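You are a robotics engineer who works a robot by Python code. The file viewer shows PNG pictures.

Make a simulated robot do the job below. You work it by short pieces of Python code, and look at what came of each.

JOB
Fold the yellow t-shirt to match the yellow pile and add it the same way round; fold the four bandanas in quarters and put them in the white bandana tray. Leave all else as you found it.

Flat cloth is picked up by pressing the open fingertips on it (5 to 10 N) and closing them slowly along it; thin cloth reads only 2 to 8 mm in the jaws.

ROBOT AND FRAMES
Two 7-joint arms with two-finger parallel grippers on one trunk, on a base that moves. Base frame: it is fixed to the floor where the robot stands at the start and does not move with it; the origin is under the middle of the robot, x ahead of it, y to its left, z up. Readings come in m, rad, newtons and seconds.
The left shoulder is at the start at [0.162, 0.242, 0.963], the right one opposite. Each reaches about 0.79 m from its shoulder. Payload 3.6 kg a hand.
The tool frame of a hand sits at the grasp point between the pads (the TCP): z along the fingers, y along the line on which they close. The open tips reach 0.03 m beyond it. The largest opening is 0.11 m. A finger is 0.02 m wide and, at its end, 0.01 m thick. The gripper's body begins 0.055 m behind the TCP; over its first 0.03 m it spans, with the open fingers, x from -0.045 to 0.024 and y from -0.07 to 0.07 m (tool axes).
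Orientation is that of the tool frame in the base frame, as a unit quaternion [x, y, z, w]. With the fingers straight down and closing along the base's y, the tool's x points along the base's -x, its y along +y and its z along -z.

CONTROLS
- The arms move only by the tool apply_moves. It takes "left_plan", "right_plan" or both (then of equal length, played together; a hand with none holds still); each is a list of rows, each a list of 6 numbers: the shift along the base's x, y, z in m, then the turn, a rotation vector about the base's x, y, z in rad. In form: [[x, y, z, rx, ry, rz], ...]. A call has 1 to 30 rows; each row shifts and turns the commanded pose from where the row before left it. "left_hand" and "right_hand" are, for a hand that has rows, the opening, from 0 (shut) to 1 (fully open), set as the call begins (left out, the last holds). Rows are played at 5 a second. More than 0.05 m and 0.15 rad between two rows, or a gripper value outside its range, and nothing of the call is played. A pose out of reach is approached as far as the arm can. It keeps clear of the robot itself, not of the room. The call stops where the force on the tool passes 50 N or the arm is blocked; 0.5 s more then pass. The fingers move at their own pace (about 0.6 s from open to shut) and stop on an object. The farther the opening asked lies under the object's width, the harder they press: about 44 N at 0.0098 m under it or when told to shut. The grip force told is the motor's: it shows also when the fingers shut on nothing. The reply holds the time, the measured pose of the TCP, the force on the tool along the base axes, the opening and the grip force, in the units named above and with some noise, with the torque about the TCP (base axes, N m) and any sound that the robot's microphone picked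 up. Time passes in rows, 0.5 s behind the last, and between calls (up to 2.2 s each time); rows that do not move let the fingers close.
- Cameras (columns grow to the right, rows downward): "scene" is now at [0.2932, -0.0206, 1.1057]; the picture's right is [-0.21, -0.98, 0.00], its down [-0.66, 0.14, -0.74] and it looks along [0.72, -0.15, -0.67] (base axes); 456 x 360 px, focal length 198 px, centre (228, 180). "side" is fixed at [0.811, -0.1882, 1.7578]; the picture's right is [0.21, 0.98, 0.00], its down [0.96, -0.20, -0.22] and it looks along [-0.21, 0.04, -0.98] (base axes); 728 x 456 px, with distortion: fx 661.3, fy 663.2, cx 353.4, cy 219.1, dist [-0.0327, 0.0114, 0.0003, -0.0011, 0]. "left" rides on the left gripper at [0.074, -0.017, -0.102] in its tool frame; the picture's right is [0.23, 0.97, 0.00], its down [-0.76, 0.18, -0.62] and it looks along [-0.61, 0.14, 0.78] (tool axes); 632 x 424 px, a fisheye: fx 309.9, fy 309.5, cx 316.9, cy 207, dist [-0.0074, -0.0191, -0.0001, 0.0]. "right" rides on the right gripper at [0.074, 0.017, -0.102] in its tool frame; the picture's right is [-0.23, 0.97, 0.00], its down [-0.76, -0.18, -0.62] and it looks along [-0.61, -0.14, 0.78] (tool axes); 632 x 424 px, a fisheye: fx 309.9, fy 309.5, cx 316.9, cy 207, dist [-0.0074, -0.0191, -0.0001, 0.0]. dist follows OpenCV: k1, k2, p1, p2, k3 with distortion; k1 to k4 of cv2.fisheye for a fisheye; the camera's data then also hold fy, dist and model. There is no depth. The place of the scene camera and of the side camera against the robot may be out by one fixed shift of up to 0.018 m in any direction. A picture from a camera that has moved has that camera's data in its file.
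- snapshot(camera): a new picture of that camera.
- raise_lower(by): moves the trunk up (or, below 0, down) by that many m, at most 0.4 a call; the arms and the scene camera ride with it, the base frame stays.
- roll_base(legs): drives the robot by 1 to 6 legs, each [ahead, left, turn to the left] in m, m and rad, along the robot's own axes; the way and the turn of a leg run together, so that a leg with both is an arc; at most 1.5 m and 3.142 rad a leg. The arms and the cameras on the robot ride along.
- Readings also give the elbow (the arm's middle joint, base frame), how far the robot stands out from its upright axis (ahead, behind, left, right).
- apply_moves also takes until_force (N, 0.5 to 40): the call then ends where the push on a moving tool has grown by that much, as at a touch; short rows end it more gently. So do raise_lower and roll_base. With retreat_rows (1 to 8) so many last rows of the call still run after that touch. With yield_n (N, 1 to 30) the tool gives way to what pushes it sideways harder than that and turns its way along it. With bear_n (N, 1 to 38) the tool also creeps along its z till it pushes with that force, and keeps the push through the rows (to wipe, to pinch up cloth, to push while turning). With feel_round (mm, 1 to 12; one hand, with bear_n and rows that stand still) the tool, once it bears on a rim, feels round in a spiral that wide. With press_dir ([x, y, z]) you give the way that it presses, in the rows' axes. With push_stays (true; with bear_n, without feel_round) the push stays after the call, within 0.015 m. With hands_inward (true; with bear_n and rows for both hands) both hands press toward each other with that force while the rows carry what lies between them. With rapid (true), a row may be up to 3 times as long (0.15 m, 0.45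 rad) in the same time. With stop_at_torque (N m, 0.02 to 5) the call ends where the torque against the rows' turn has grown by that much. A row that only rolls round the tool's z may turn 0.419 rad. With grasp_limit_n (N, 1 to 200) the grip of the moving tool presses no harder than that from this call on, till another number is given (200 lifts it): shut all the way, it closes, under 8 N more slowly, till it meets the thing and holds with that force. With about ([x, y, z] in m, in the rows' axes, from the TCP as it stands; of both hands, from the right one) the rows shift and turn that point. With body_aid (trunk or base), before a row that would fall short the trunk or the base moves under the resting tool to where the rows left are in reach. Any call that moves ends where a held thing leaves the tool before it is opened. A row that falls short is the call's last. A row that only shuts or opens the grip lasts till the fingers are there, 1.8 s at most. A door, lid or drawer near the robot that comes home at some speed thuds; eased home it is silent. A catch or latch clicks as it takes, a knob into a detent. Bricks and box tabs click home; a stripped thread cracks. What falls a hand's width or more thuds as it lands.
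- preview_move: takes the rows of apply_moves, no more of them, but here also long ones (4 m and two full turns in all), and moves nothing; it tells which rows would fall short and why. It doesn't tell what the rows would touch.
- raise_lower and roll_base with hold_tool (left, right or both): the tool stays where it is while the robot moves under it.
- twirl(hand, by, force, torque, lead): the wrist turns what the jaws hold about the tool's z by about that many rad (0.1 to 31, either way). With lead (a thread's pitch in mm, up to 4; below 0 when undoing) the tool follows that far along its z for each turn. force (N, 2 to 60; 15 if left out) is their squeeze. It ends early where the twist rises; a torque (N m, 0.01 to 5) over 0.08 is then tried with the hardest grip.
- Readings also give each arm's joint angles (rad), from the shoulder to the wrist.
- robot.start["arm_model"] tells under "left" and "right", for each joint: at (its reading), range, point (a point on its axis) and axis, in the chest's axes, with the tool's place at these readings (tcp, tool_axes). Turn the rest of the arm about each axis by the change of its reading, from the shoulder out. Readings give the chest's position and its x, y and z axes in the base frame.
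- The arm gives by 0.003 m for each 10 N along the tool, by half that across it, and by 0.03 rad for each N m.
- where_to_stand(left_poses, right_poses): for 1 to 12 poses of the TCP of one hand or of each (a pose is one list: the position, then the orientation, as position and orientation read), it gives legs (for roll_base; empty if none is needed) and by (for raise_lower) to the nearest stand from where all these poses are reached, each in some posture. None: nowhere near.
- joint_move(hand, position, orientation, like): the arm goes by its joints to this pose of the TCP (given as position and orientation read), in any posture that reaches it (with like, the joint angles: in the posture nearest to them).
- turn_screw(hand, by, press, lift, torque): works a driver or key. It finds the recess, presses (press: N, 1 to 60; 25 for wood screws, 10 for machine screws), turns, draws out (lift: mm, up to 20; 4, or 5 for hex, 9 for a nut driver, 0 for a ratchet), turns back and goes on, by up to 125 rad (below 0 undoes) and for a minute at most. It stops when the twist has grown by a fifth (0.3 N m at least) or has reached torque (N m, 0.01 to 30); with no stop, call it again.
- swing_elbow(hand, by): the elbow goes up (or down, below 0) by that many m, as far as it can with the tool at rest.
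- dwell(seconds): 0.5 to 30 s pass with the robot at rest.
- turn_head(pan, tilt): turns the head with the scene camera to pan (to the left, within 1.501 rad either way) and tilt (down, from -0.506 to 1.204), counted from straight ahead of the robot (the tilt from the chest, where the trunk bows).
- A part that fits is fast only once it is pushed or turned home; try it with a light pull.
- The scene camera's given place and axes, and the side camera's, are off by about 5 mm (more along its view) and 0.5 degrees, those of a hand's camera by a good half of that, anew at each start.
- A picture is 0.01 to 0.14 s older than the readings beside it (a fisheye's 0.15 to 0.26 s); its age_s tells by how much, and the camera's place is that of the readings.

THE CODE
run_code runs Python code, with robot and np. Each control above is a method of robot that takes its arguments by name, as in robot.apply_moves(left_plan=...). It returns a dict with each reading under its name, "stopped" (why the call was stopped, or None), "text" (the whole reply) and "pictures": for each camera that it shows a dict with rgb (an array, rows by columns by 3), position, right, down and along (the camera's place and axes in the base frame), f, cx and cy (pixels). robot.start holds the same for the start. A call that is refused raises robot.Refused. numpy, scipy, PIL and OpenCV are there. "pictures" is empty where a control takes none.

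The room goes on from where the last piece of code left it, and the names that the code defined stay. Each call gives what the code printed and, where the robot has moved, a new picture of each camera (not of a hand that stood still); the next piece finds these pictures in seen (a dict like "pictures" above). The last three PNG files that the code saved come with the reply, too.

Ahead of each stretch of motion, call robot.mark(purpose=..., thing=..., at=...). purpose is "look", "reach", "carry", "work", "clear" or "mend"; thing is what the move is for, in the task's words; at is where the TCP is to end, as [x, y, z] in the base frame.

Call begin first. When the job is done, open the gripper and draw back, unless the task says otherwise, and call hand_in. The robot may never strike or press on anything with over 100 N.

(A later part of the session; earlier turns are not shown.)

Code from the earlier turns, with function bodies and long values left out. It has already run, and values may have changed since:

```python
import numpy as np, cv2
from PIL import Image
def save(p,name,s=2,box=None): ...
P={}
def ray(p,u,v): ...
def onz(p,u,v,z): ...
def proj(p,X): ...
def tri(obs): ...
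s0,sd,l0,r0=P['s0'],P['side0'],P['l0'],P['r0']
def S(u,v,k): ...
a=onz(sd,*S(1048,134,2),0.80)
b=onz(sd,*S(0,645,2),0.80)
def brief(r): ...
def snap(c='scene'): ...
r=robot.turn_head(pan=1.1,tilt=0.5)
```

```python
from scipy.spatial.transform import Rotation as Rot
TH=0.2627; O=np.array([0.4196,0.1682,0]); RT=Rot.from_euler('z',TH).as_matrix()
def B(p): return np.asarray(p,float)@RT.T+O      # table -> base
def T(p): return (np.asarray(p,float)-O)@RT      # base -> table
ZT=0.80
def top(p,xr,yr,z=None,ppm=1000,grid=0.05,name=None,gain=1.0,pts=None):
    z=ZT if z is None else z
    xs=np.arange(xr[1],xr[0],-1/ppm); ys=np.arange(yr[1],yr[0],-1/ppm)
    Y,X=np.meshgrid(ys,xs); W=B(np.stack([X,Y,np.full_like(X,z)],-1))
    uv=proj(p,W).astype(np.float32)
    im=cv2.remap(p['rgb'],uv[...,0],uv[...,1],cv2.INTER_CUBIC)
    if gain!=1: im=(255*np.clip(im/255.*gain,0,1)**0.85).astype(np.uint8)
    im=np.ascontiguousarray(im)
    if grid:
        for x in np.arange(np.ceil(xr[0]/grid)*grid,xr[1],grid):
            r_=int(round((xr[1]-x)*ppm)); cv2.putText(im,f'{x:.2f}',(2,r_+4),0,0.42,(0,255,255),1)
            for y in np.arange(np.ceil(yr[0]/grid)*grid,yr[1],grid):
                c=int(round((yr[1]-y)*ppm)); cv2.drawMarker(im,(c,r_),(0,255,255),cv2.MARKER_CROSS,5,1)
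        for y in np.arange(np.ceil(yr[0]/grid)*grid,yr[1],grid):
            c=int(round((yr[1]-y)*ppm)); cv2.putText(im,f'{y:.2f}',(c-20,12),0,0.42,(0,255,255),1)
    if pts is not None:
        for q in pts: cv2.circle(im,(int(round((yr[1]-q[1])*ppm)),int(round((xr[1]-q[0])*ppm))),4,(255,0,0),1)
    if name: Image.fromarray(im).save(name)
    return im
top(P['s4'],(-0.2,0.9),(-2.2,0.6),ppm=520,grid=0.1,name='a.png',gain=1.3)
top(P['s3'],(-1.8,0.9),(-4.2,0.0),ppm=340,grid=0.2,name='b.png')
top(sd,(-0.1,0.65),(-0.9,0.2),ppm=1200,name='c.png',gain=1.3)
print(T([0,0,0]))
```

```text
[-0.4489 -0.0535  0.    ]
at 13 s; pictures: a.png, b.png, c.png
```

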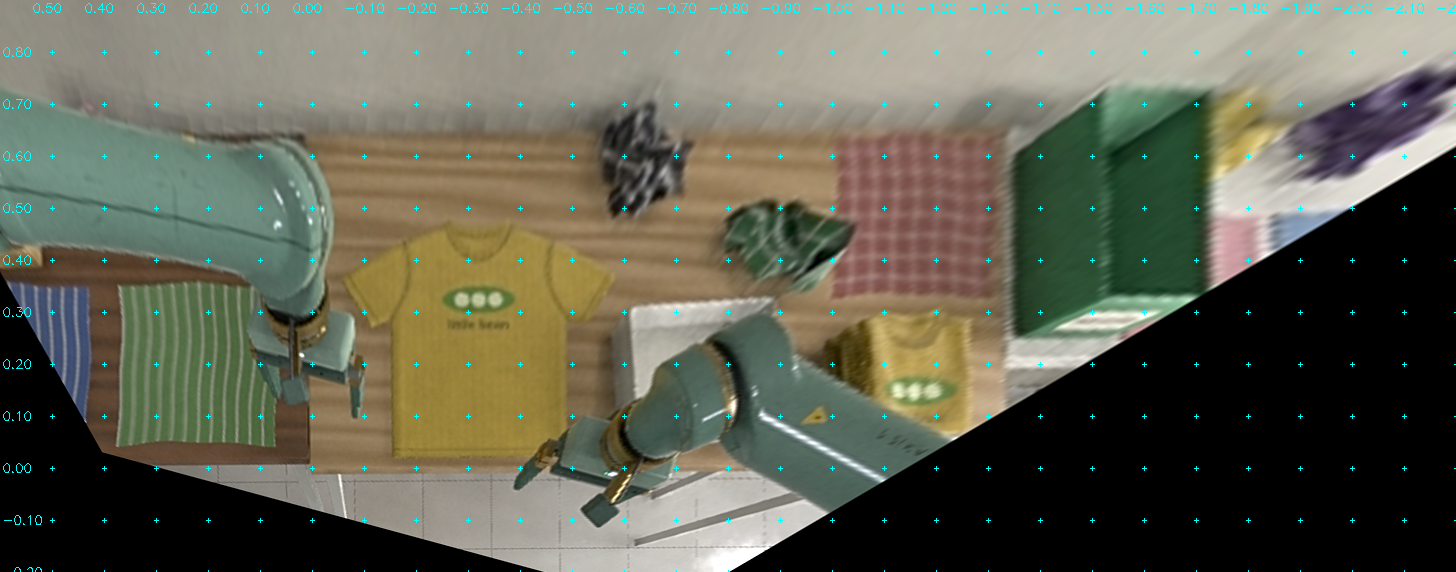

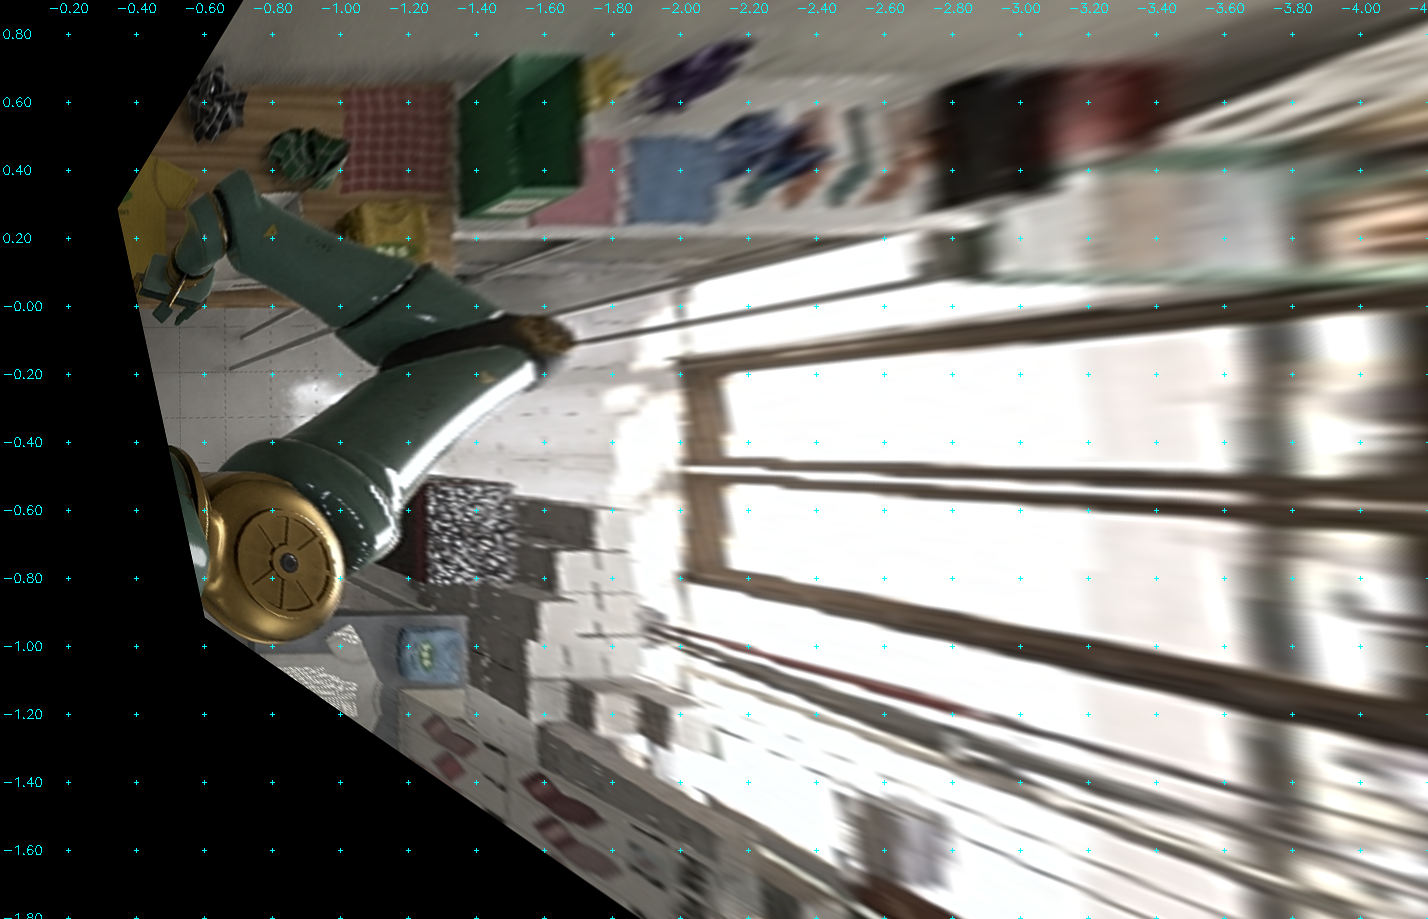

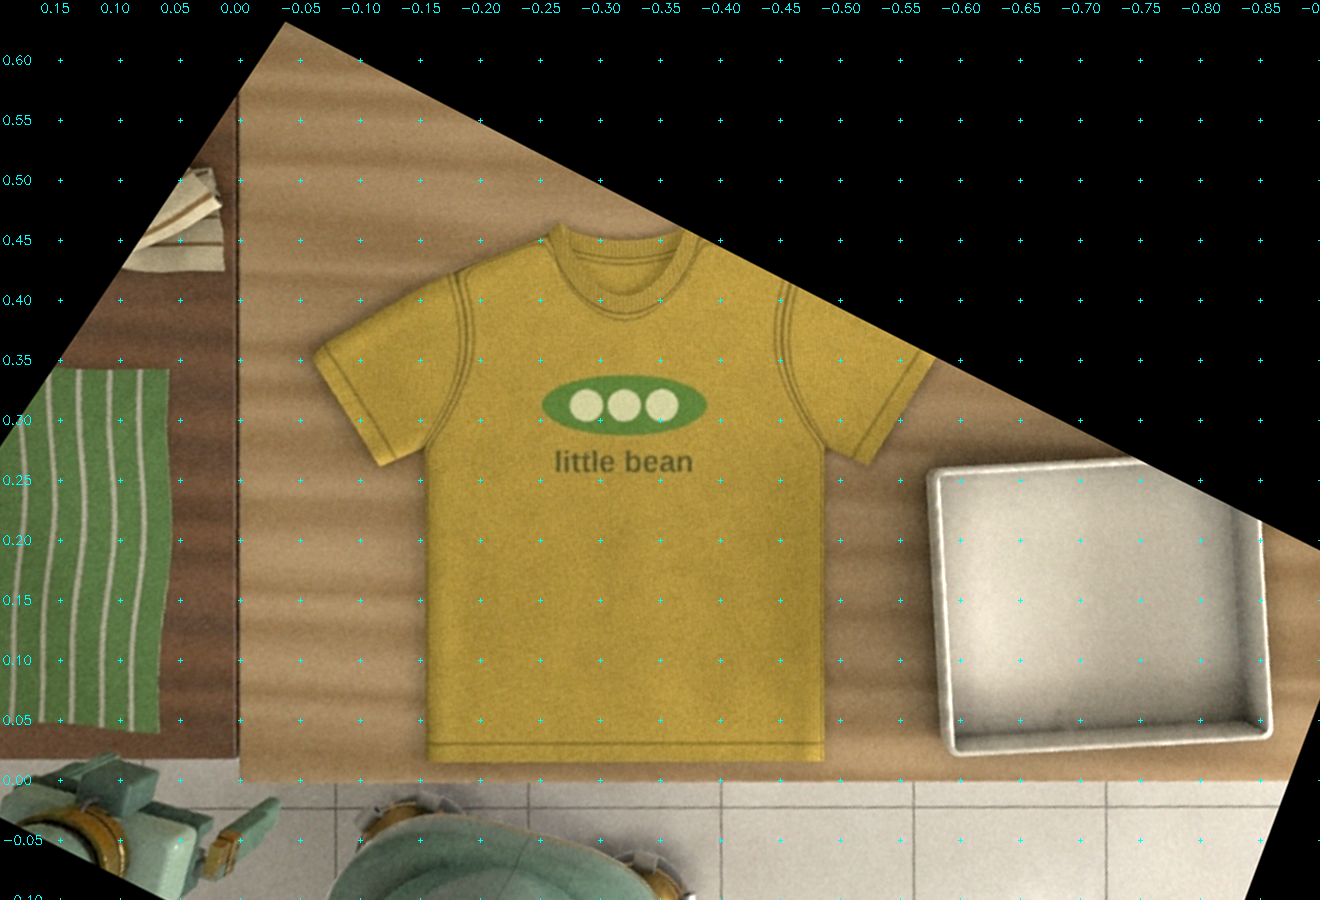

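```python
ST={'r':r}
def upd(r): ST['r']=r; return r
def basepose():
    x,y,h=ST['r']['robot x, y, heading']; p=T([x,y,0]); return np.array([p[0],p[1],h-TH])
def legto(x,y,h=0.0,frm=None):
    c=basepose() if frm is None else np.array(frm); th=h-c[2]
    d=Rot.from_euler('z',-c[2]).as_matrix()[:2,:2]@(np.array([x,y])-c[:2])
    if abs(th)>1e-4:
        V=np.array([[np.sin(th),-(1-np.cos(th))],[1-np.cos(th),np.sin(th)]])/th; d=np.linalg.solve(V,d)
    return [float(d[0]),float(d[1]),float(th)]
def pos(h): return T(ST['r'][h+'_position'])
robot.mark(purpose='look',thing='yellow pile',at=B([0.05,-0.95,0.97]).tolist())
upd(robot.turn_head(pan=0.0,tilt=0.85))
r=upd(robot.roll_base(legs=[legto(-0.38,-1.12)])); brief(r); print(basepose())
P['s6']=snap(); P['l6']=snap('left'); P['r6']=snap('right'); save(P['s6'],'a.png',3)
```

```text
t=20.4 stopped=None
left: p=[ 0.7349 -0.7539  0.9724] q=[-0.126  0.992  0.     0.002] F=[0.1, 0.1, -0.2] w=0.1099 g=0.1 el=[0.542, -0.5549, 1.2479]
right: p=[ 0.7869 -1.1333  0.9736] q=[-0.12   0.993  0.     0.004] F=[-0.3, 0.1, 0.1] w=0.1099 g=0.1 el=[0.6998, -1.4029, 1.2279]
base=[0.3249, -1.022, 0.238] chest=[0.3571, -1.0129, 1.2692] cx=[0.9677, 0.2375, -0.0842] head=[0.002, 0.852] out=[0.51, 0.3, 0.47, 0.53]
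[-0.4005 -1.1248 -0.0247]
at 20 s; pictures: scene, right, left, side, a.png
```

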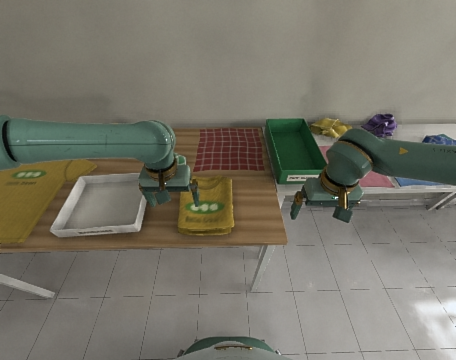

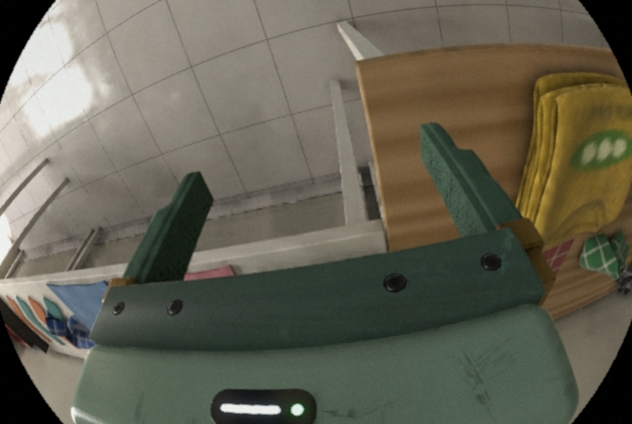

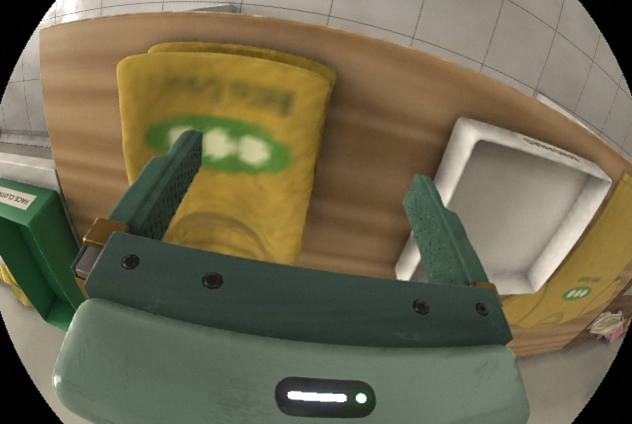

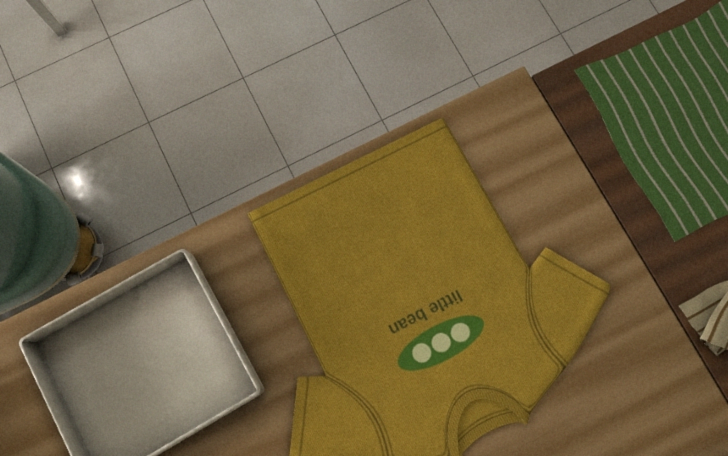

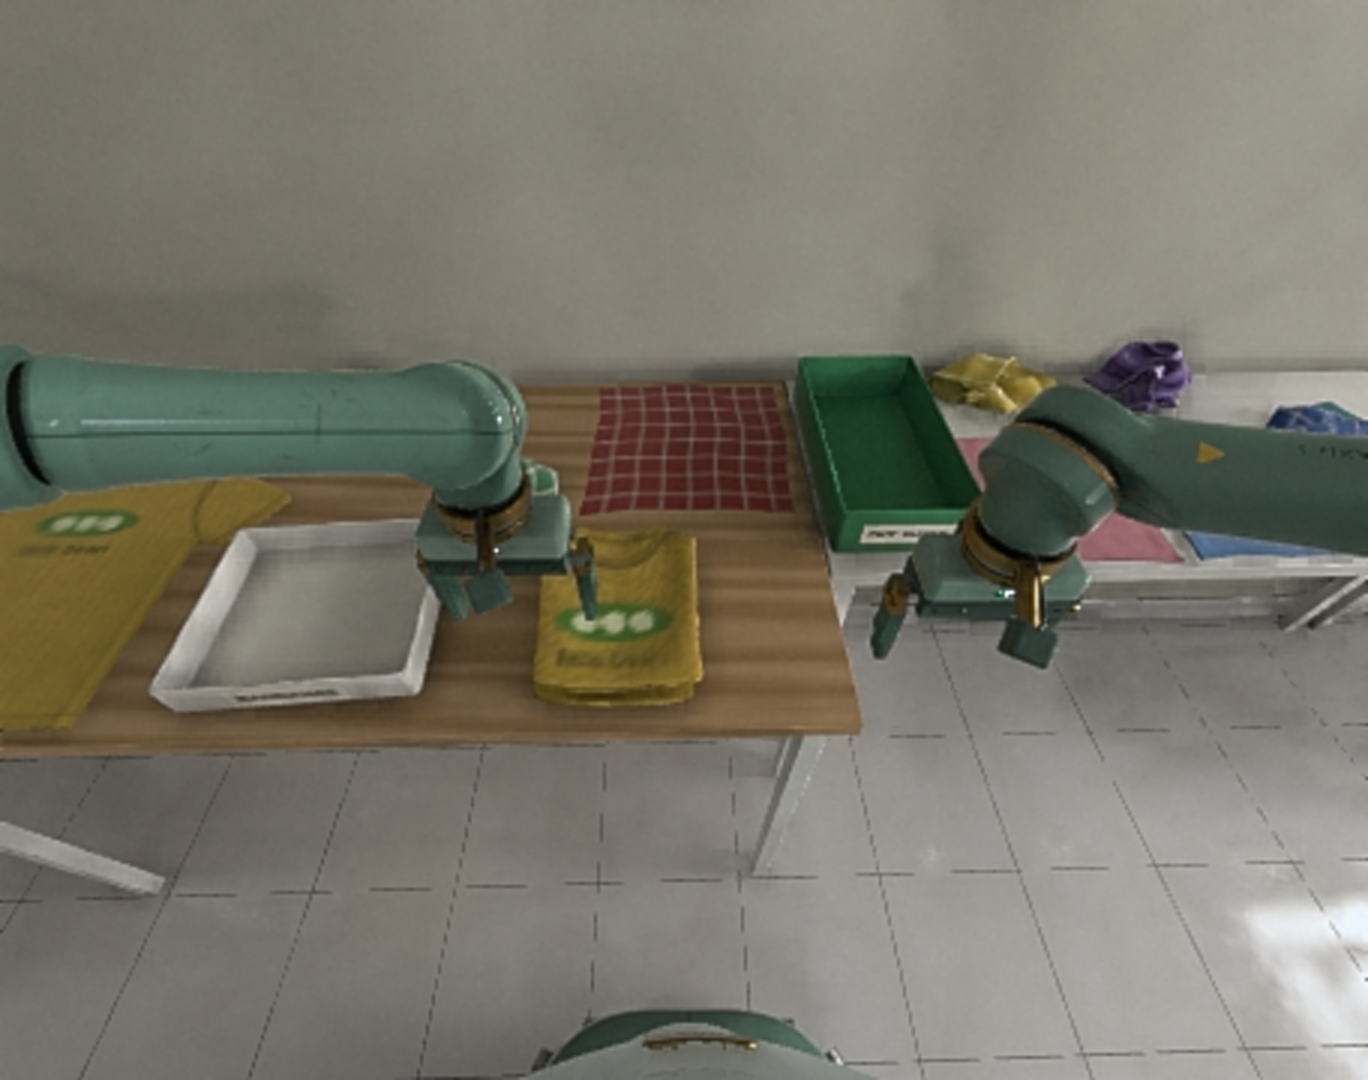

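```python
def bright(im,g=1.3): return (255*np.clip(im/255.*g,0,1)**0.85).astype(np.uint8)
save(bright(P['r6']['rgb']),'a.png',5,(440,40,632,300))
save(P['l6']['rgb'],'b.png',4,(80,20,380,290))
save(bright(P['r6']['rgb']),'c.png',7,(0,240,160,380))
```

```text
at 20 s; pictures: a.png, b.png, c.png
```

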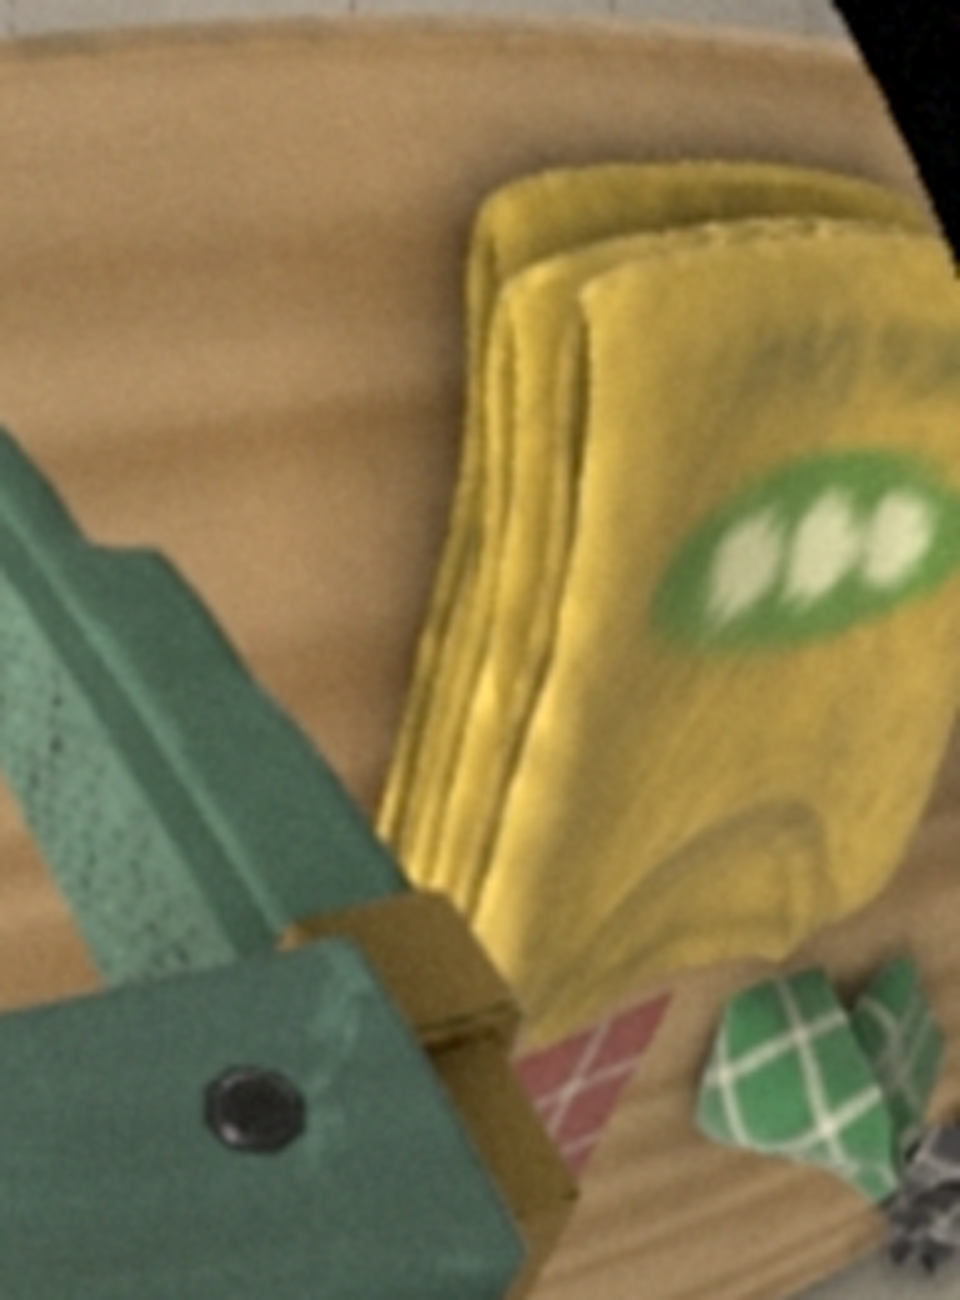

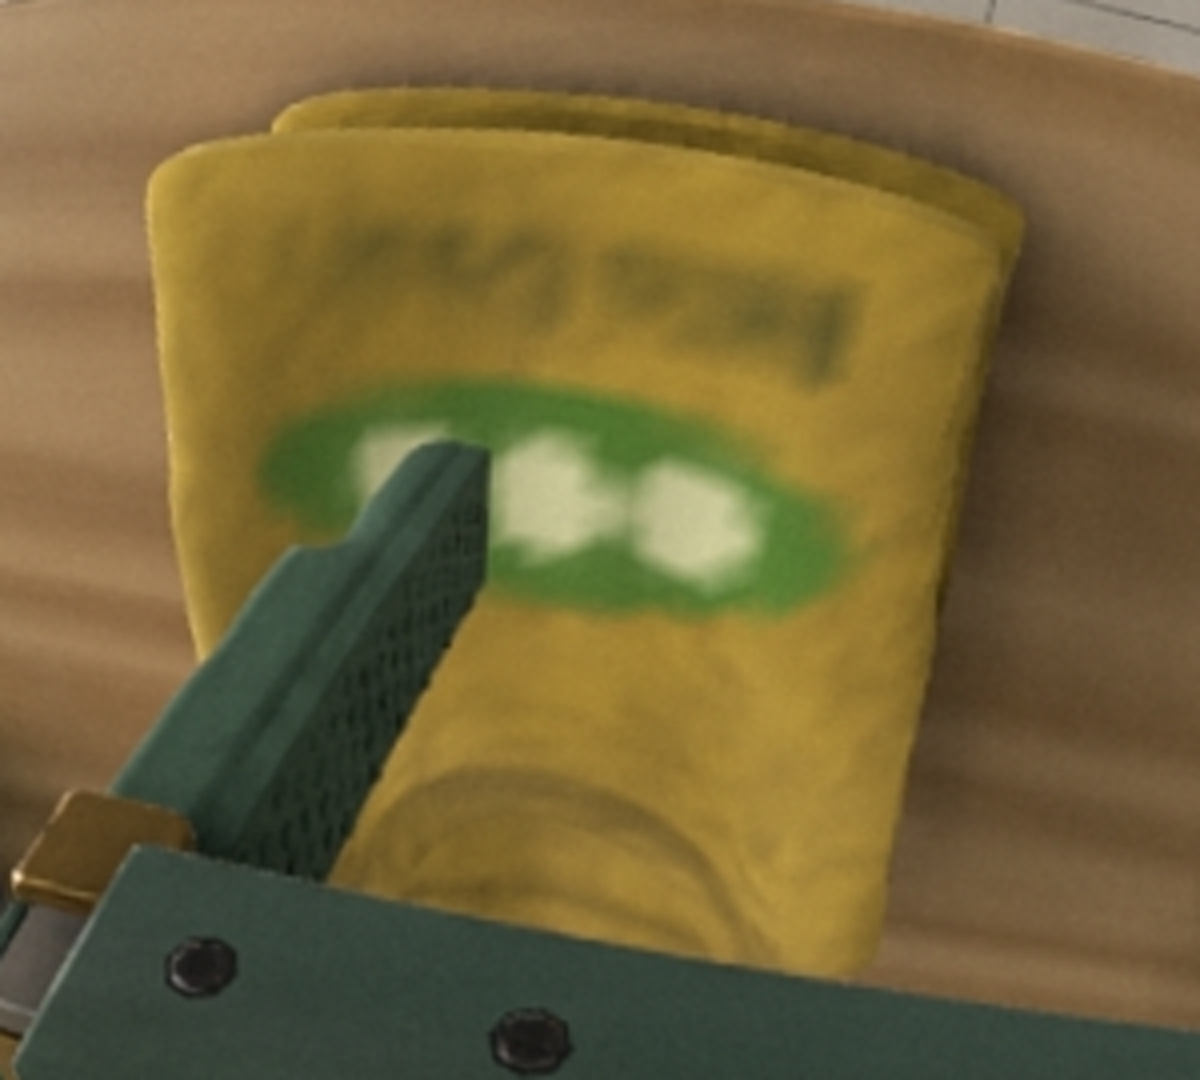

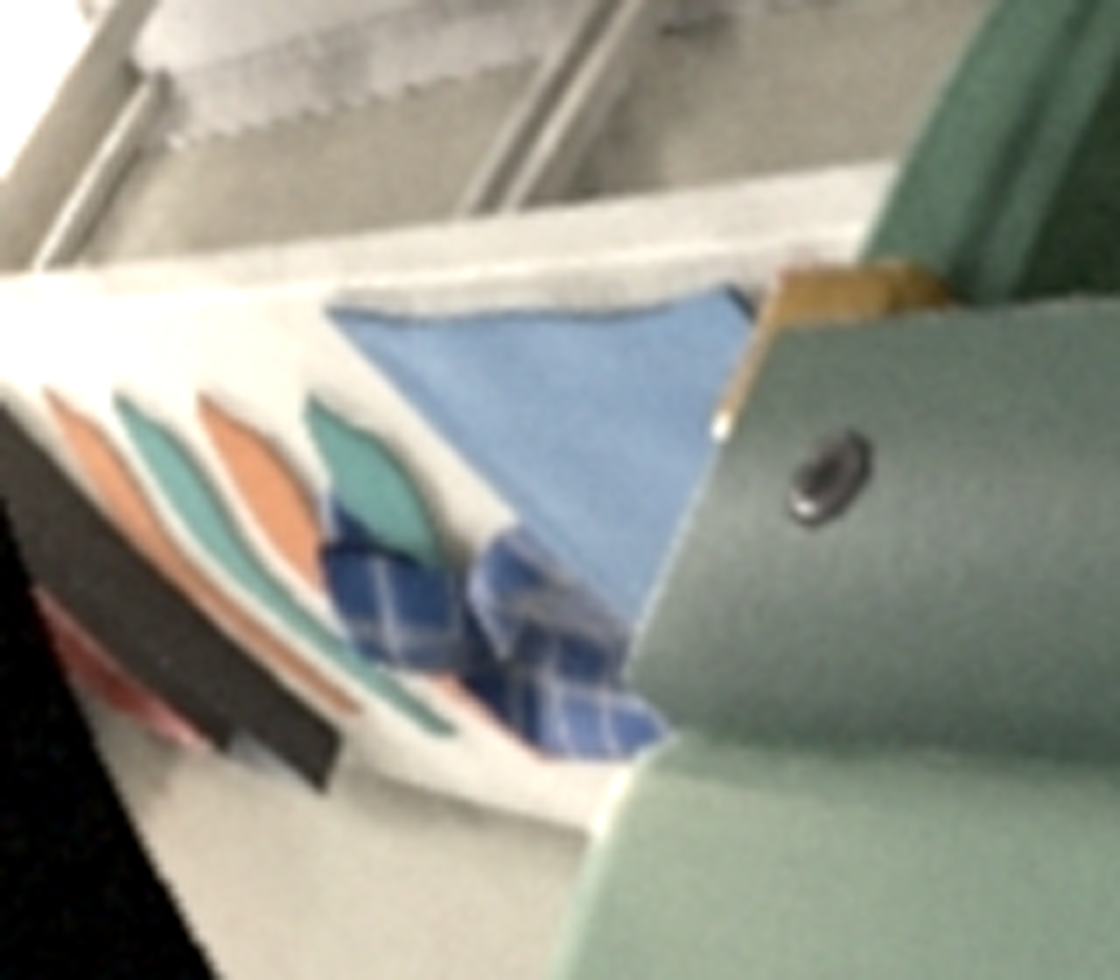

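```python
s6,l6,r6=P['s6'],P['l6'],P['r6']
def Q(u,v,k,box): a=S(u,v,k); return (a[0]+box[0],a[1]+box[1])
bl=(80,20); br=(440,40)
X,e=tri([(l6,*Q(545,492,4,bl)),(r6,*Q(822,548,5,br))]); print('dot',T(X),e)
X,e=tri([(l6,*Q(697,520,4,bl)),(r6,*Q(898,537,5,br))]); print('dotL',T(X),e)
X,e=tri([(l6,*Q(545,492,4,bl)),(r6,*Q(822,548,5,br)),(s6,*S(613,622,3))]); print('dot',T(X),e)
X,e=tri([(l6,*Q(150,185,4,bl)),(r6,*Q(583,290,5,br))]); print('cornerR',T(X),e)
X,e=tri([(l6,42,28),(r6,358,61)]); print('table corner',T(X),e)
X,e=tri([(l6,42,28),(r6,358,61),(s6,*S(861,727,3))]); print('table corner',T(X),e)
a=top(s6,(0,0.35),(-1.3,-0.95),z=0.845,ppm=1400,gain=1.3)
b=top(l6,(0,0.35),(-1.3,-0.95),z=0.845,ppm=1400)
c=top(r6,(0,0.35),(-1.3,-0.95),z=0.845,ppm=1400)
Image.fromarray(np.hstack([a,b,c])).save('a.png')
top(s6,(-0.05,0.7),(-2.3,-0.4),ppm=750,name='b.png',gain=1.3)
```

```text
dot [ 0.112  -1.0461  0.8604] [0.0004, 0.0004]
dotL [ 0.1114 -1.0143  0.8627] [0.0004, 0.0004]
dot [ 0.1099 -1.0499  0.8601] [0.0045, 0.0025, 0.0063]
cornerR [ 0.0508 -1.1378  0.8574] [0.0046, 0.0046]
table corner [ 0.0155 -1.3122  0.7915] [0.0053, 0.0053]
table corner [ 0.0143 -1.3168  0.7898] [0.0068, 0.0064, 0.0067]
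at 20 s; pictures: a.png, b.png
```

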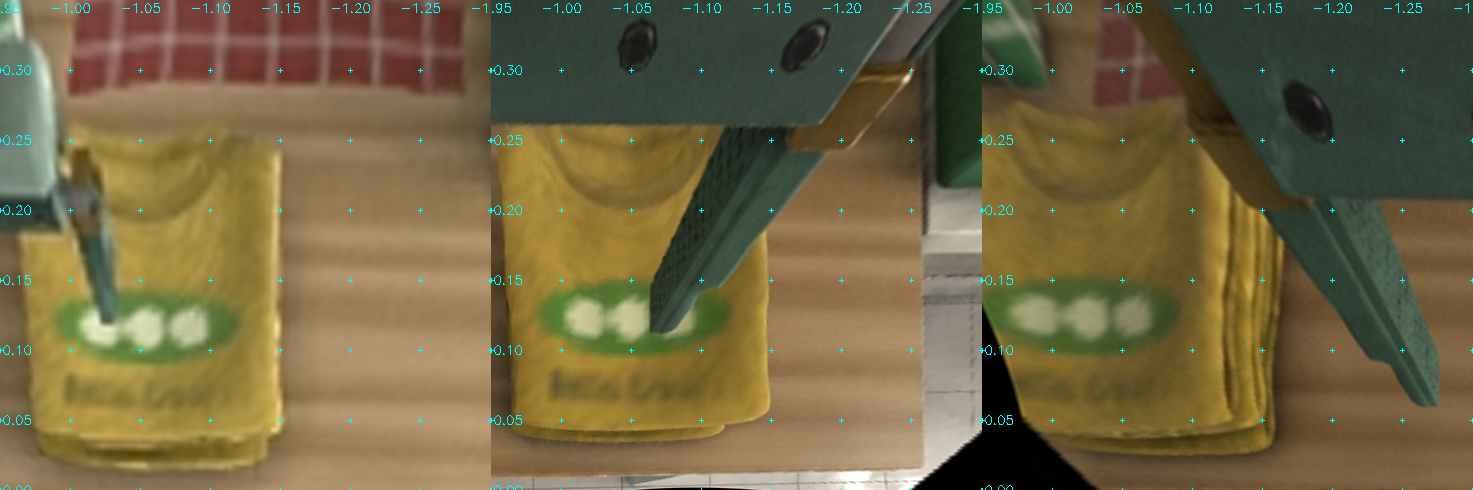

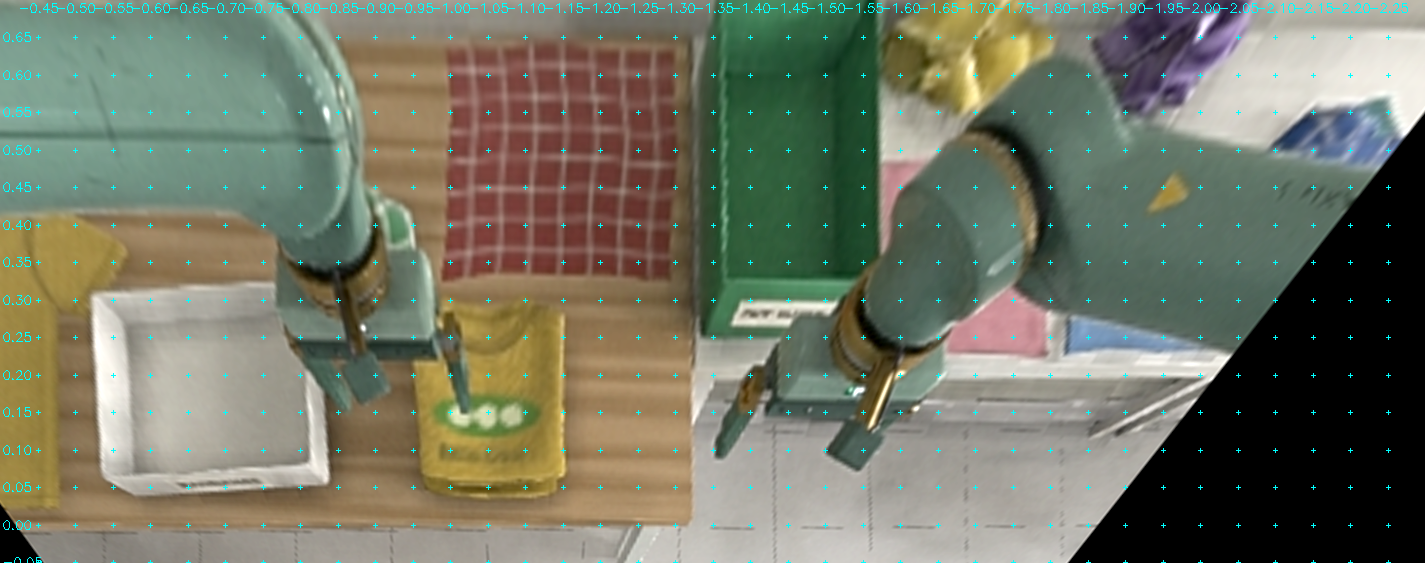

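```python
print('leg feet',T(onz(s6,*S(160,888,3),0)),T(onz(s6,*S(758,875,3),0)))
for z in (0.1,0.2,0.3):
    print(z,[onz(sd,*S(u,v,2),z)[:2] for u,v in [(545,170),(600,225),(700,232),(800,215),(880,170),(908,100)]])
for z in (0.3,0.5,0.7): print('col',z,[onz(sd,*S(u,v,2),z)[:2] for u,v in [(600,120),(730,182),(865,60)]])
AM=robot.start['arm_model']
def fk(h,q,full=False):
    m=AM[h]; R=np.eye(3); t=np.zeros(3); pts=[]; axs=[]
    for i in range(7):
        a=R@np.array(m['axis'][i]); a/=np.linalg.norm(a); p=R@np.array(m['point'][i])+t
        pts.append(p); axs.append(a)
        Ri=Rot.from_rotvec(a*(q[i]-m['at'][i])).as_matrix()
        R=Ri@R; t=Ri@(t-p)+p
    P_=R@np.array(m['tcp'])+t; A=R@np.array(m['tool_axes']).T
    return (P_,A,np.array(pts),np.array(axs)) if full else (P_,A)
def chest(r=None):
    r=r or ST['r']; return np.array(r['chest position']),np.array(r['chest axes']).T
c,C=chest()
for h in ('left','right'):
    p,A=fk(h,ST['r'][h+'_joint angles']); print(h,c+C@p,ST['r'][h+'_position'],Rot.from_matrix(C@A).as_quat(),ST['r'][h+'_joint angles'])
save(bright(sd['rgb']),'a.png',4,(230,0,500,160))
```

```text
leg feet [ 0.0358 -0.0388  0.    ] [ 0.0345 -1.2871  0.    ]
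0.1 [array([ 0.0447, -0.2493]), array([ 0.1373, -0.1917]), array([ 0.1746, -0.0634]), array([0.1786, 0.0722]), array([0.1379, 0.1922]), array([0.046, 0.254])]
0.2 [array([ 0.0909, -0.2456]), array([ 0.178 , -0.1915]), array([ 0.213 , -0.0709]), array([0.2167, 0.0565]), array([0.1785, 0.1692]), array([0.0922, 0.2273])]
0.3 [array([ 0.1372, -0.2419]), array([ 0.2186, -0.1913]), array([ 0.2514, -0.0785]), array([0.2549, 0.0408]), array([0.2191, 0.1463]), array([0.1383, 0.2006])]
col 0.3 [array([ 0.0878, -0.1661]), array([ 0.1974, -0.0309]), array([0.0766, 0.1624])]
col 0.5 [array([ 0.187 , -0.1691]), array([ 0.2816, -0.0525]), array([0.1773, 0.1143])]
col 0.7 [array([ 0.2862, -0.1722]), array([ 0.3658, -0.0741]), array([0.2781, 0.0662])]
left [ 0.7348 -0.7539  0.9731] [0.7349, -0.7539, 0.9724] [-0.127   0.9919 -0.      0.0032] [1.611, 0.623, -1.847, 1.754, 1.916, -1.52, 1.609]
right [ 0.7862 -1.1331  0.9741] [0.7869, -1.1333, 0.9736] [-0.1208  0.9927 -0.0002  0.0043] [1.494, 0.864, -1.714, 1.963, -2.269, 1.632, -2.503]
at 20 s; pictures: a.png
```

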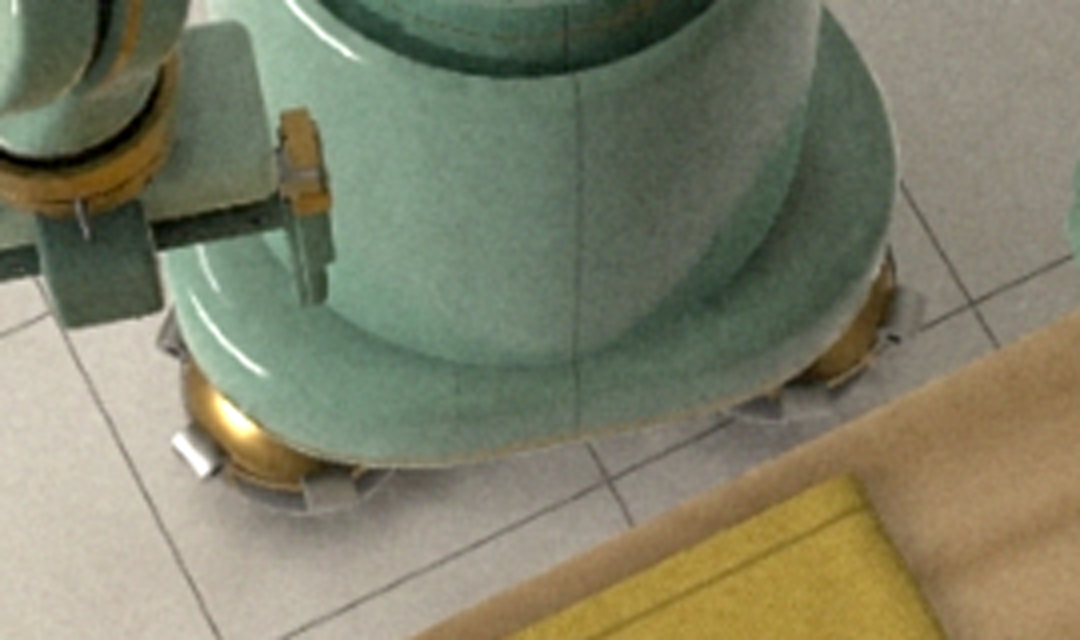

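```python
from scipy.optimize import least_squares
R0=np.diag([-1.,1,-1])
def ori(yaw=0,fwd=0,left=0):
    # table frame: yaw (deg) about up, then fingers lean forward / to the left (deg)
    return Rot.from_rotvec(np.radians([left,-fwd,0])).as_matrix()@Rot.from_euler('z',np.radians(yaw)).as_matrix()@R0
def chest_at(bx,by,z,hd=0):
    pit=max(0,0.412-1.097*(z-0.97)); Rz=Rot.from_euler('z',hd).as_matrix()
    return np.array([bx,by,0])+Rz@np.array([0.355*np.sin(pit),0,z]), Rz@Rot.from_euler('y',pit).as_matrix()
def chestT():
    c,C=chest(); return T(c),RT.T@C
def ik(h,p,R,ch,q0,w=0.02,it=60):
    c,C=ch; pc=C.T@(np.asarray(p)-c); Rc=C.T@R; rg=np.array(AM[h]['range']); q=np.array(q0,float)
    for k in range(it):
        P_,A,pts,axs=fk(h,q,True)
        e=np.r_[pc-P_,0.3*Rot.from_matrix(Rc@A.T).as_rotvec()]
        if np.linalg.norm(e)<3e-4: break
        J=np.vstack([np.cross(axs,P_-pts).T,0.3*axs.T])
        free=np.ones(7)
        for _ in range(3):
            Jf=J*free; dq=Jf.T@np.linalg.solve(Jf@Jf.T+w*w*np.eye(6),e)
            bad=((q+dq>rg[:,1]-0.02)&(dq>0))|((q+dq<rg[:,0]+0.02)&(dq<0))
            if not bad.any(): break
            free[bad]=0
        dq*=min(1,0.3/max(abs(dq).max(),1e-9)); q=np.clip(q+dq,rg[:,0]+0.02,rg[:,1]-0.02)
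    return q,np.linalg.norm(e),c+C@pts[3]
for h,s in (('left',1),('right',-1)):
    q0=np.array(ST['r'][h+'_joint angles'])
    qf=q0.copy(); qf[4]-=np.sign(qf[4])*np.pi; qf[5]*=-1; qf[6]-=np.sign(qf[6])*np.pi
    for nm,qq in (('now',q0),('flip',qf)):
      for z in (1.15,):
        ch=chest_at(-0.23,-0.3,z)
        for p,o in [((0.1,-0.3+s*.16,0.97),(0,0)),((0.41,-0.3+s*.145,0.83),(0,20)),((0.41,-0.3+s*.145,0.83),(-90,0)),((0.41,-0.3+s*.145,0.83),(90,0)),((0.5,-0.3+s*.145,1.25),(0,70)),((0.085,-0.3+s*.145,0.83),(0,30))]:
            q,e,el=ik(h,p,ori(*o),ch,qq); print(h,nm,z,p,o,q.round(2),round(e,4),el.round(2))
```

```text
left now 1.15 (0.1, -0.13999999999999999, 0.97) (0, 0) [ 2.29  0.35 -2.2   1.75  2.66 -1.53  1.51] 0.1521 [0.14 0.03 1.28]
left now 1.15 (0.41, -0.155, 0.83) (0, 20) [ 1.59  0.44 -1.71  1.33  1.51 -1.31  1.39] 0.0001 [0.15 0.05 1.09]
left now 1.15 (0.41, -0.155, 0.83) (-90, 0) [ 1.54  0.25 -1.52  0.88  1.9  -1.69 -0.42] 0.0002 [ 0.16 -0.01  1.07]
left now 1.15 (0.41, -0.155, 0.83) (90, 0) [ 1.69  0.23 -1.9   0.88  2.15 -1.48  2.64] 0.0 [ 0.17 -0.01  1.11]
left now 1.15 (0.5, -0.155, 1.25) (0, 70) [ 2.1   0.47 -1.5   1.4   1.16 -1.33  1.46] 0.0001 [0.14 0.06 1.24]
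left now 1.15 (0.085, -0.155, 0.83) (0, 30) [ 1.21  0.18 -1.82  1.75  1.31 -2.13  2.53] 0.1941 [ 0.12 -0.03  0.97]
left flip 1.15 (0.1, -0.13999999999999999, 0.97) (0, 0) [ 2.19  0.77 -1.93  2.48 -1.9   1.55 -1.96] 0.0001 [0.09 0.14 1.23]
left flip 1.15 (0.41, -0.155, 0.83) (0, 20) [ 1.79  0.38 -2.05  1.33 -2.08  1.08 -2.33] 0.0 [0.16 0.03 1.13]
left flip 1.15 (0.41, -0.155, 0.83) (-90, 0) [ 2.72 -0.38 -1.87  2.09 -1.23  1.26 -1.53] 0.6598 [ 0.04 -0.2   1.36]
left flip 1.15 (0.41, -0.155, 0.83) (90, 0) [ 1.75  0.21 -2.04  0.88 -1.68  1.4  -1.35] 0.0 [ 0.17 -0.02  1.12]
left flip 1.15 (0.5, -0.155, 1.25) (0, 70) [ 2.36  0.44 -1.93  1.4  -2.46  1.08 -2.15] 0.0 [0.12 0.05 1.3 ]
left flip 1.15 (0.085, -0.155, 0.83) (0, 30) [ 2.06 -0.23 -2.47  1.93 -2.13  1.15 -1.19] 0.1658 [ 0.16 -0.15  1.2 ]
right now 1.15 (0.1, -0.45999999999999996, 0.97) (0, 0) [ 1.71  0.59 -1.43  1.96 -2.22  2.23 -2.54] 0.1124 [ 0.14 -0.69  1.13]
right now 1.15 (0.41, -0.44499999999999995, 0.83) (0, 20) [ 1.53  0.44 -1.61  1.32 -2.45  1.38 -2.54] 0.0 [ 0.15 -0.65  1.07]
right now 1.15 (0.41, -0.44499999999999995, 0.83) (-90, 0) [ 1.5   0.24 -1.44  0.87 -2.35  1.73 -1.48] 0.0001 [ 0.16 -0.59  1.06]
right now 1.15 (0.41, -0.44499999999999995, 0.83) (90, 0) [ 1.49  0.61 -1.71  1.98 -2.84  1.19 -2.5 ] 0.3601 [ 0.11 -0.72  1.07]
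right now 1.15 (0.5, -0.44499999999999995, 1.25) (0, 70) [ 2.05  0.47 -1.43  1.4  -2.78  1.37 -2.48] 0.0001 [ 0.14 -0.66  1.23]
right now 1.15 (0.085, -0.44499999999999995, 0.83) (0, 30) [ 2.01 -0.2  -2.48  1.96 -2.27  1.21 -1.13] 0.156 [ 0.16 -0.46  1.19]
right flip 1.15 (0.1, -0.45999999999999996, 0.97) (0, 0) [ 1.79  0.6  -1.53  1.96  2.48 -2.11  2.1 ] 0.1124 [ 0.14 -0.69  1.15]
right flip 1.15 (0.41, -0.44499999999999995, 0.83) (0, 20) [ 1.39  0.43 -1.38  1.32  1.39 -1.53  1.36] 0.0001 [ 0.14 -0.65  1.04]
right flip 1.15 (0.41, -0.44499999999999995, 0.83) (-90, 0) [ 1.15 -0.07 -0.26  0.87  0.98 -2.25  2.63] 0.0001 [ 0.13 -0.51  0.98]
right flip 1.15 (0.41, -0.44499999999999995, 0.83) (90, 0) [ 1.59  0.25 -1.64  0.88  1.98 -1.62 -0.44] 0.0001 [ 0.17 -0.59  1.08]
right flip 1.15 (0.5, -0.44499999999999995, 1.25) (0, 70) [ 1.9   0.43 -1.18  1.4   1.05 -1.49  1.35] 0.0 [ 0.16 -0.65  1.19]
right flip 1.15 (0.085, -0.44499999999999995, 0.83) (0, 30) [ 0.97  0.34 -1.57  1.96  1.15 -2.3   2.44] 0.1523 [ 0.07 -0.62  0.93]
at 20 s; pictures: none, as the robot has not moved
```

```python
from scipy.spatial.transform import Slerp
from scipy.interpolate import PchipInterpolator
def ik(h,p,R,ch,q0,w=0.02,it=80):
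    c,C=ch; pc=C.T@(np.asarray(p)-c); Rc=C.T@R; rg=np.array(AM[h]['range']); q=np.array(q0,float)
    for k in range(it):
        P_,A,pts,axs=fk(h,q,True)
        e=np.r_[pc-P_,0.3*Rot.from_matrix(Rc@A.T).as_rotvec()]
        if np.linalg.norm(e)<3e-4: break
        J=np.vstack([np.cross(axs,P_-pts).T,0.3*axs.T]); free=np.ones(7)
        for _ in range(4):
            Jf=J*free; dq=Jf.T@np.linalg.solve(Jf@Jf.T+w*w*np.eye(6),e); dq*=min(1,0.15/max(abs(dq).max(),1e-9))
            bad=((q>rg[:,1]-0.03)&(dq>0))|((q<rg[:,0]+0.03)&(dq<0))
            if not bad.any(): break
            free[bad]=0
        q=np.clip(q+dq,rg[:,0]+0.02,rg[:,1]-0.02)
    return q,np.linalg.norm(e),c+C@pts[3]
def rot(h): return RT.T@Rot.from_quat(ST['r'][h+'_orientation']).as_matrix()
def mkpaths(W,step=0.04,astep=0.13,smooth=True,n=None):
    # W: {hand:[(pos,R or None),...]} same number of waypoints; returns {hand:(P[n+1],Rot[n+1])}
    K={}
    for h,w in W.items():
        ps=[pos(h)]; Rs=[rot(h)]
        for p,R in w:
            ps.append(ps[-1] if p is None else np.array(p,float)); Rs.append(Rs[-1] if R is None else R)
        K[h]=(np.array(ps),Rot.from_matrix(np.array(Rs)))
    d=np.max([np.maximum(np.linalg.norm(np.diff(p,axis=0),axis=1)/step,(R[1:]*R[:-1].inv()).magnitude()/astep) for p,R in K.values()],axis=0)
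    d=np.maximum(d,0.2); s=np.r_[0,np.cumsum(d)]
    N=n or int(np.ceil(s[-1]))
    while True:
        t=np.linspace(0,s[-1],N+1); out={}; ok=True
        for h,(p,R) in K.items():
            pp=PchipInterpolator(s,p)(t) if smooth and len(s)>2 else np.stack([np.interp(t,s,p[:,i]) for i in range(3)],1)
            rr=Slerp(s,R)(np.clip(t,0,s[-1])); out[h]=(pp,rr)
            if np.linalg.norm(np.diff(pp,axis=0),axis=1).max()>0.0495 or (rr[1:]*rr[:-1].inv()).magnitude().max()>0.148: ok=False
        if ok: return out
        N+=1
def rows(path):
    pp,rr=path
    return np.hstack([np.diff(pp,axis=0)@RT.T,(rr[1:]*rr[:-1].inv()).as_rotvec()@RT.T])
def short(r):
    o=[f"t={r['time_s']} stop={r['stopped']}"]
    for h in ('left','right'):
        R=RT.T@Rot.from_quat(r[h+'_orientation']).as_matrix()
        o.append(f"  {h[0].upper()} p={T(r[h+'_position'])} z={R[:,2].round(2)} y={R[:,1].round(2)} F={(np.array(r[h+'_contact_force'])@RT).round(1)} w={r[h+'_gripper_width']} g={r[h+'_grip_force']}")
    ex=[l for l in r['text'].split('\n') if not any(l.startswith(k) for k in ('time_s','left_','right_','trunk travel','robot x','stands out','chest ','head pan'))]
    print('\n'.join(o+ex))
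def preview(W,**k):
    pa=mkpaths(W,**k); n=len(next(iter(pa.values()))[0])-1
    idx=np.unique(np.linspace(0,n,min(n,30)+1).round().astype(int))
    r=robot.preview_move(**{h+'_plan':rows((p[idx],R[idx])).tolist() for h,(p,R) in pa.items()}); print('rows',n,r['text'])
def go(W,step=0.04,astep=0.13,smooth=True,n=None,grip=None,quiet=False,**kw):
    pa=mkpaths(W,step,astep,smooth,n); RW={h:rows(v) for h,v in pa.items()}; N=len(next(iter(RW.values())))
    nc=int(np.ceil(N/30)); ed=np.linspace(0,N,nc+1).round().astype(int)
    for i in range(nc):
        a={h+'_plan':v[ed[i]:ed[i+1]].tolist() for h,v in RW.items()}
        if grip:
            for h,g in grip.items(): a[h+'_hand']=float(np.clip(g/0.11,0,1))
        r=upd(robot.apply_moves(**a,**kw))
        if r['stopped']: break
    if not quiet or r['stopped']: short(r)
    for h in W:
        e=np.linalg.norm(pos(h)-pa[h][0][-1])
        if e>0.006: print('  !',h,'off target by',round(e,4))
    return r
def mark(purpose,thing,p): robot.mark(purpose=purpose,thing=thing,at=[float(x) for x in B(p)])
def simik(W,ch=None,q0=None,**k):
    pa=mkpaths(W,**k); ch=ch or chestT()
    for h,(pp,rr) in pa.items():
        q=np.array(ST['r'][h+'_joint angles']); worst=0; Qs=[]
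        for p,R in zip(pp,rr.as_matrix()):
            q,e,el=ik(h,p,R,ch,q); worst=max(worst,e); Qs.append(q)
        Qs=np.array(Qs); print(h,'worst',round(worst,4),'min',Qs.min(0).round(2),'max',Qs.max(0).round(2))
for h,s in (('left',1),('right',-1)):
    for z in (1.15,1.27):
        ch=chest_at(-0.23,-0.3,z); q=np.array(ST['r'][h+'_joint angles'])
        for p,o in [((0.2,-0.3+s*.16,0.97),(0,0)),((0.41,-0.3+s*.145,0.83),(0,20)),((0.5,-0.3+s*.145,1.25),(0,70)),((0.3,-0.3+s*.145,1.05),(0,50)),((0.085,-0.3+s*.145,0.83),(0,30))]:
            q,e,el=ik(h,p,ori(*o),ch,q); print(h,z,np.round(p,2),o,q.round(2),round(e,4),el.round(2))
```

```text
left 1.15 [ 0.2  -0.14  0.97] (0, 0) [ 2.02  0.74 -1.79  2.12  2.21 -1.72  1.87] 0.0001 [0.11 0.13 1.2 ]
left 1.15 [ 0.41 -0.16  0.83] (0, 20) [ 1.59  0.44 -1.71  1.33  1.51 -1.32  1.39] 0.0 [0.15 0.05 1.08]
left 1.15 [ 0.5  -0.16  1.25] (0, 70) [ 2.09  0.47 -1.5   1.4   1.15 -1.33  1.46] 0.0 [0.14 0.06 1.24]
left 1.15 [ 0.3  -0.16  1.05] (0, 50) [ 1.97  0.74 -1.68  2.27  1.37 -1.79  2.15] 0.0 [0.11 0.13 1.19]
left 1.15 [ 0.08 -0.16  0.83] (0, 30) [ 1.45  0.56 -2.09  2.49  1.11 -2.09  2.8 ] 0.027 [0.12 0.09 1.04]
left 1.27 [ 0.2  -0.14  0.97] (0, 0) [ 1.61  0.65 -1.87  1.86  1.88 -1.51  1.68] 0.0 [0.08 0.11 1.25]
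left 1.27 [ 0.41 -0.16  0.83] (0, 20) [ 1.23  0.08 -1.7   0.52  1.53 -0.96  0.86] 0.0002 [ 0.1  -0.06  1.14]
left 1.27 [ 0.5  -0.16  1.25] (0, 70) [ 1.81  0.43 -1.69  1.29  0.88 -1.06  1.58] 0.0 [0.11 0.04 1.31]
left 1.27 [ 0.3  -0.16  1.05] (0, 50) [ 1.59  0.68 -1.82  2.05  0.93 -1.54  2.09] 0.0 [0.08 0.12 1.24]
left 1.27 [ 0.08 -0.16  0.83] (0, 30) [ 1.1   0.62 -2.1   2.15  0.66 -1.66  2.47] 0.0 [0.04 0.1  1.12]
right 1.15 [ 0.2  -0.46  0.97] (0, 0) [ 1.82  0.76 -1.56  2.12 -2.16  1.93 -2.41] 0.0 [ 0.11 -0.74  1.15]
right 1.15 [ 0.41 -0.44  0.83] (0, 20) [ 1.53  0.44 -1.61  1.33 -2.45  1.38 -2.54] 0.0003 [ 0.15 -0.65  1.07]
right 1.15 [ 0.5  -0.44  1.25] (0, 70) [ 2.06  0.47 -1.45  1.4  -2.77  1.35 -2.46] 0.0 [ 0.14 -0.66  1.23]
right 1.15 [ 0.3  -0.44  1.05] (0, 50) [ 2.06  0.73 -1.77  2.27 -2.83  1.72 -2.03] 0.0001 [ 0.11 -0.73  1.21]
right 1.15 [ 0.08 -0.44  0.83] (0, 30) [ 2.11 -0.06 -2.55  2.49 -2.83  1.44 -0.75] 0.0366 [ 0.17 -0.51  1.22]
right 1.27 [ 0.2  -0.46  0.97] (0, 0) [ 1.48  0.68 -1.7   1.87 -2.27  1.66 -2.42] 0.0003 [ 0.08 -0.71  1.22]
right 1.27 [ 0.41 -0.44  0.83] (0, 20) [ 1.19  0.08 -1.56  0.52 -2.26  1.   -2.82] 0.0001 [ 0.1  -0.54  1.13]
right 1.27 [ 0.5  -0.44  1.25] (0, 70) [ 1.8   0.43 -1.66  1.29 -2.84  1.07 -2.16] 0.0002 [ 0.11 -0.64  1.31]
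right 1.27 [ 0.3  -0.44  1.05] (0, 50) [ 2.17  0.3  -2.54  2.04 -2.84  1.09 -1.17] 0.0045 [ 0.09 -0.62  1.4 ]
right 1.27 [ 0.08 -0.44  0.83] (0, 30) [ 1.63  0.14 -2.54  2.07 -2.84  1.29 -1.1 ] 0.0606 [ 0.13 -0.57  1.24]
at 20 s; pictures: none, as the robot has not moved
```

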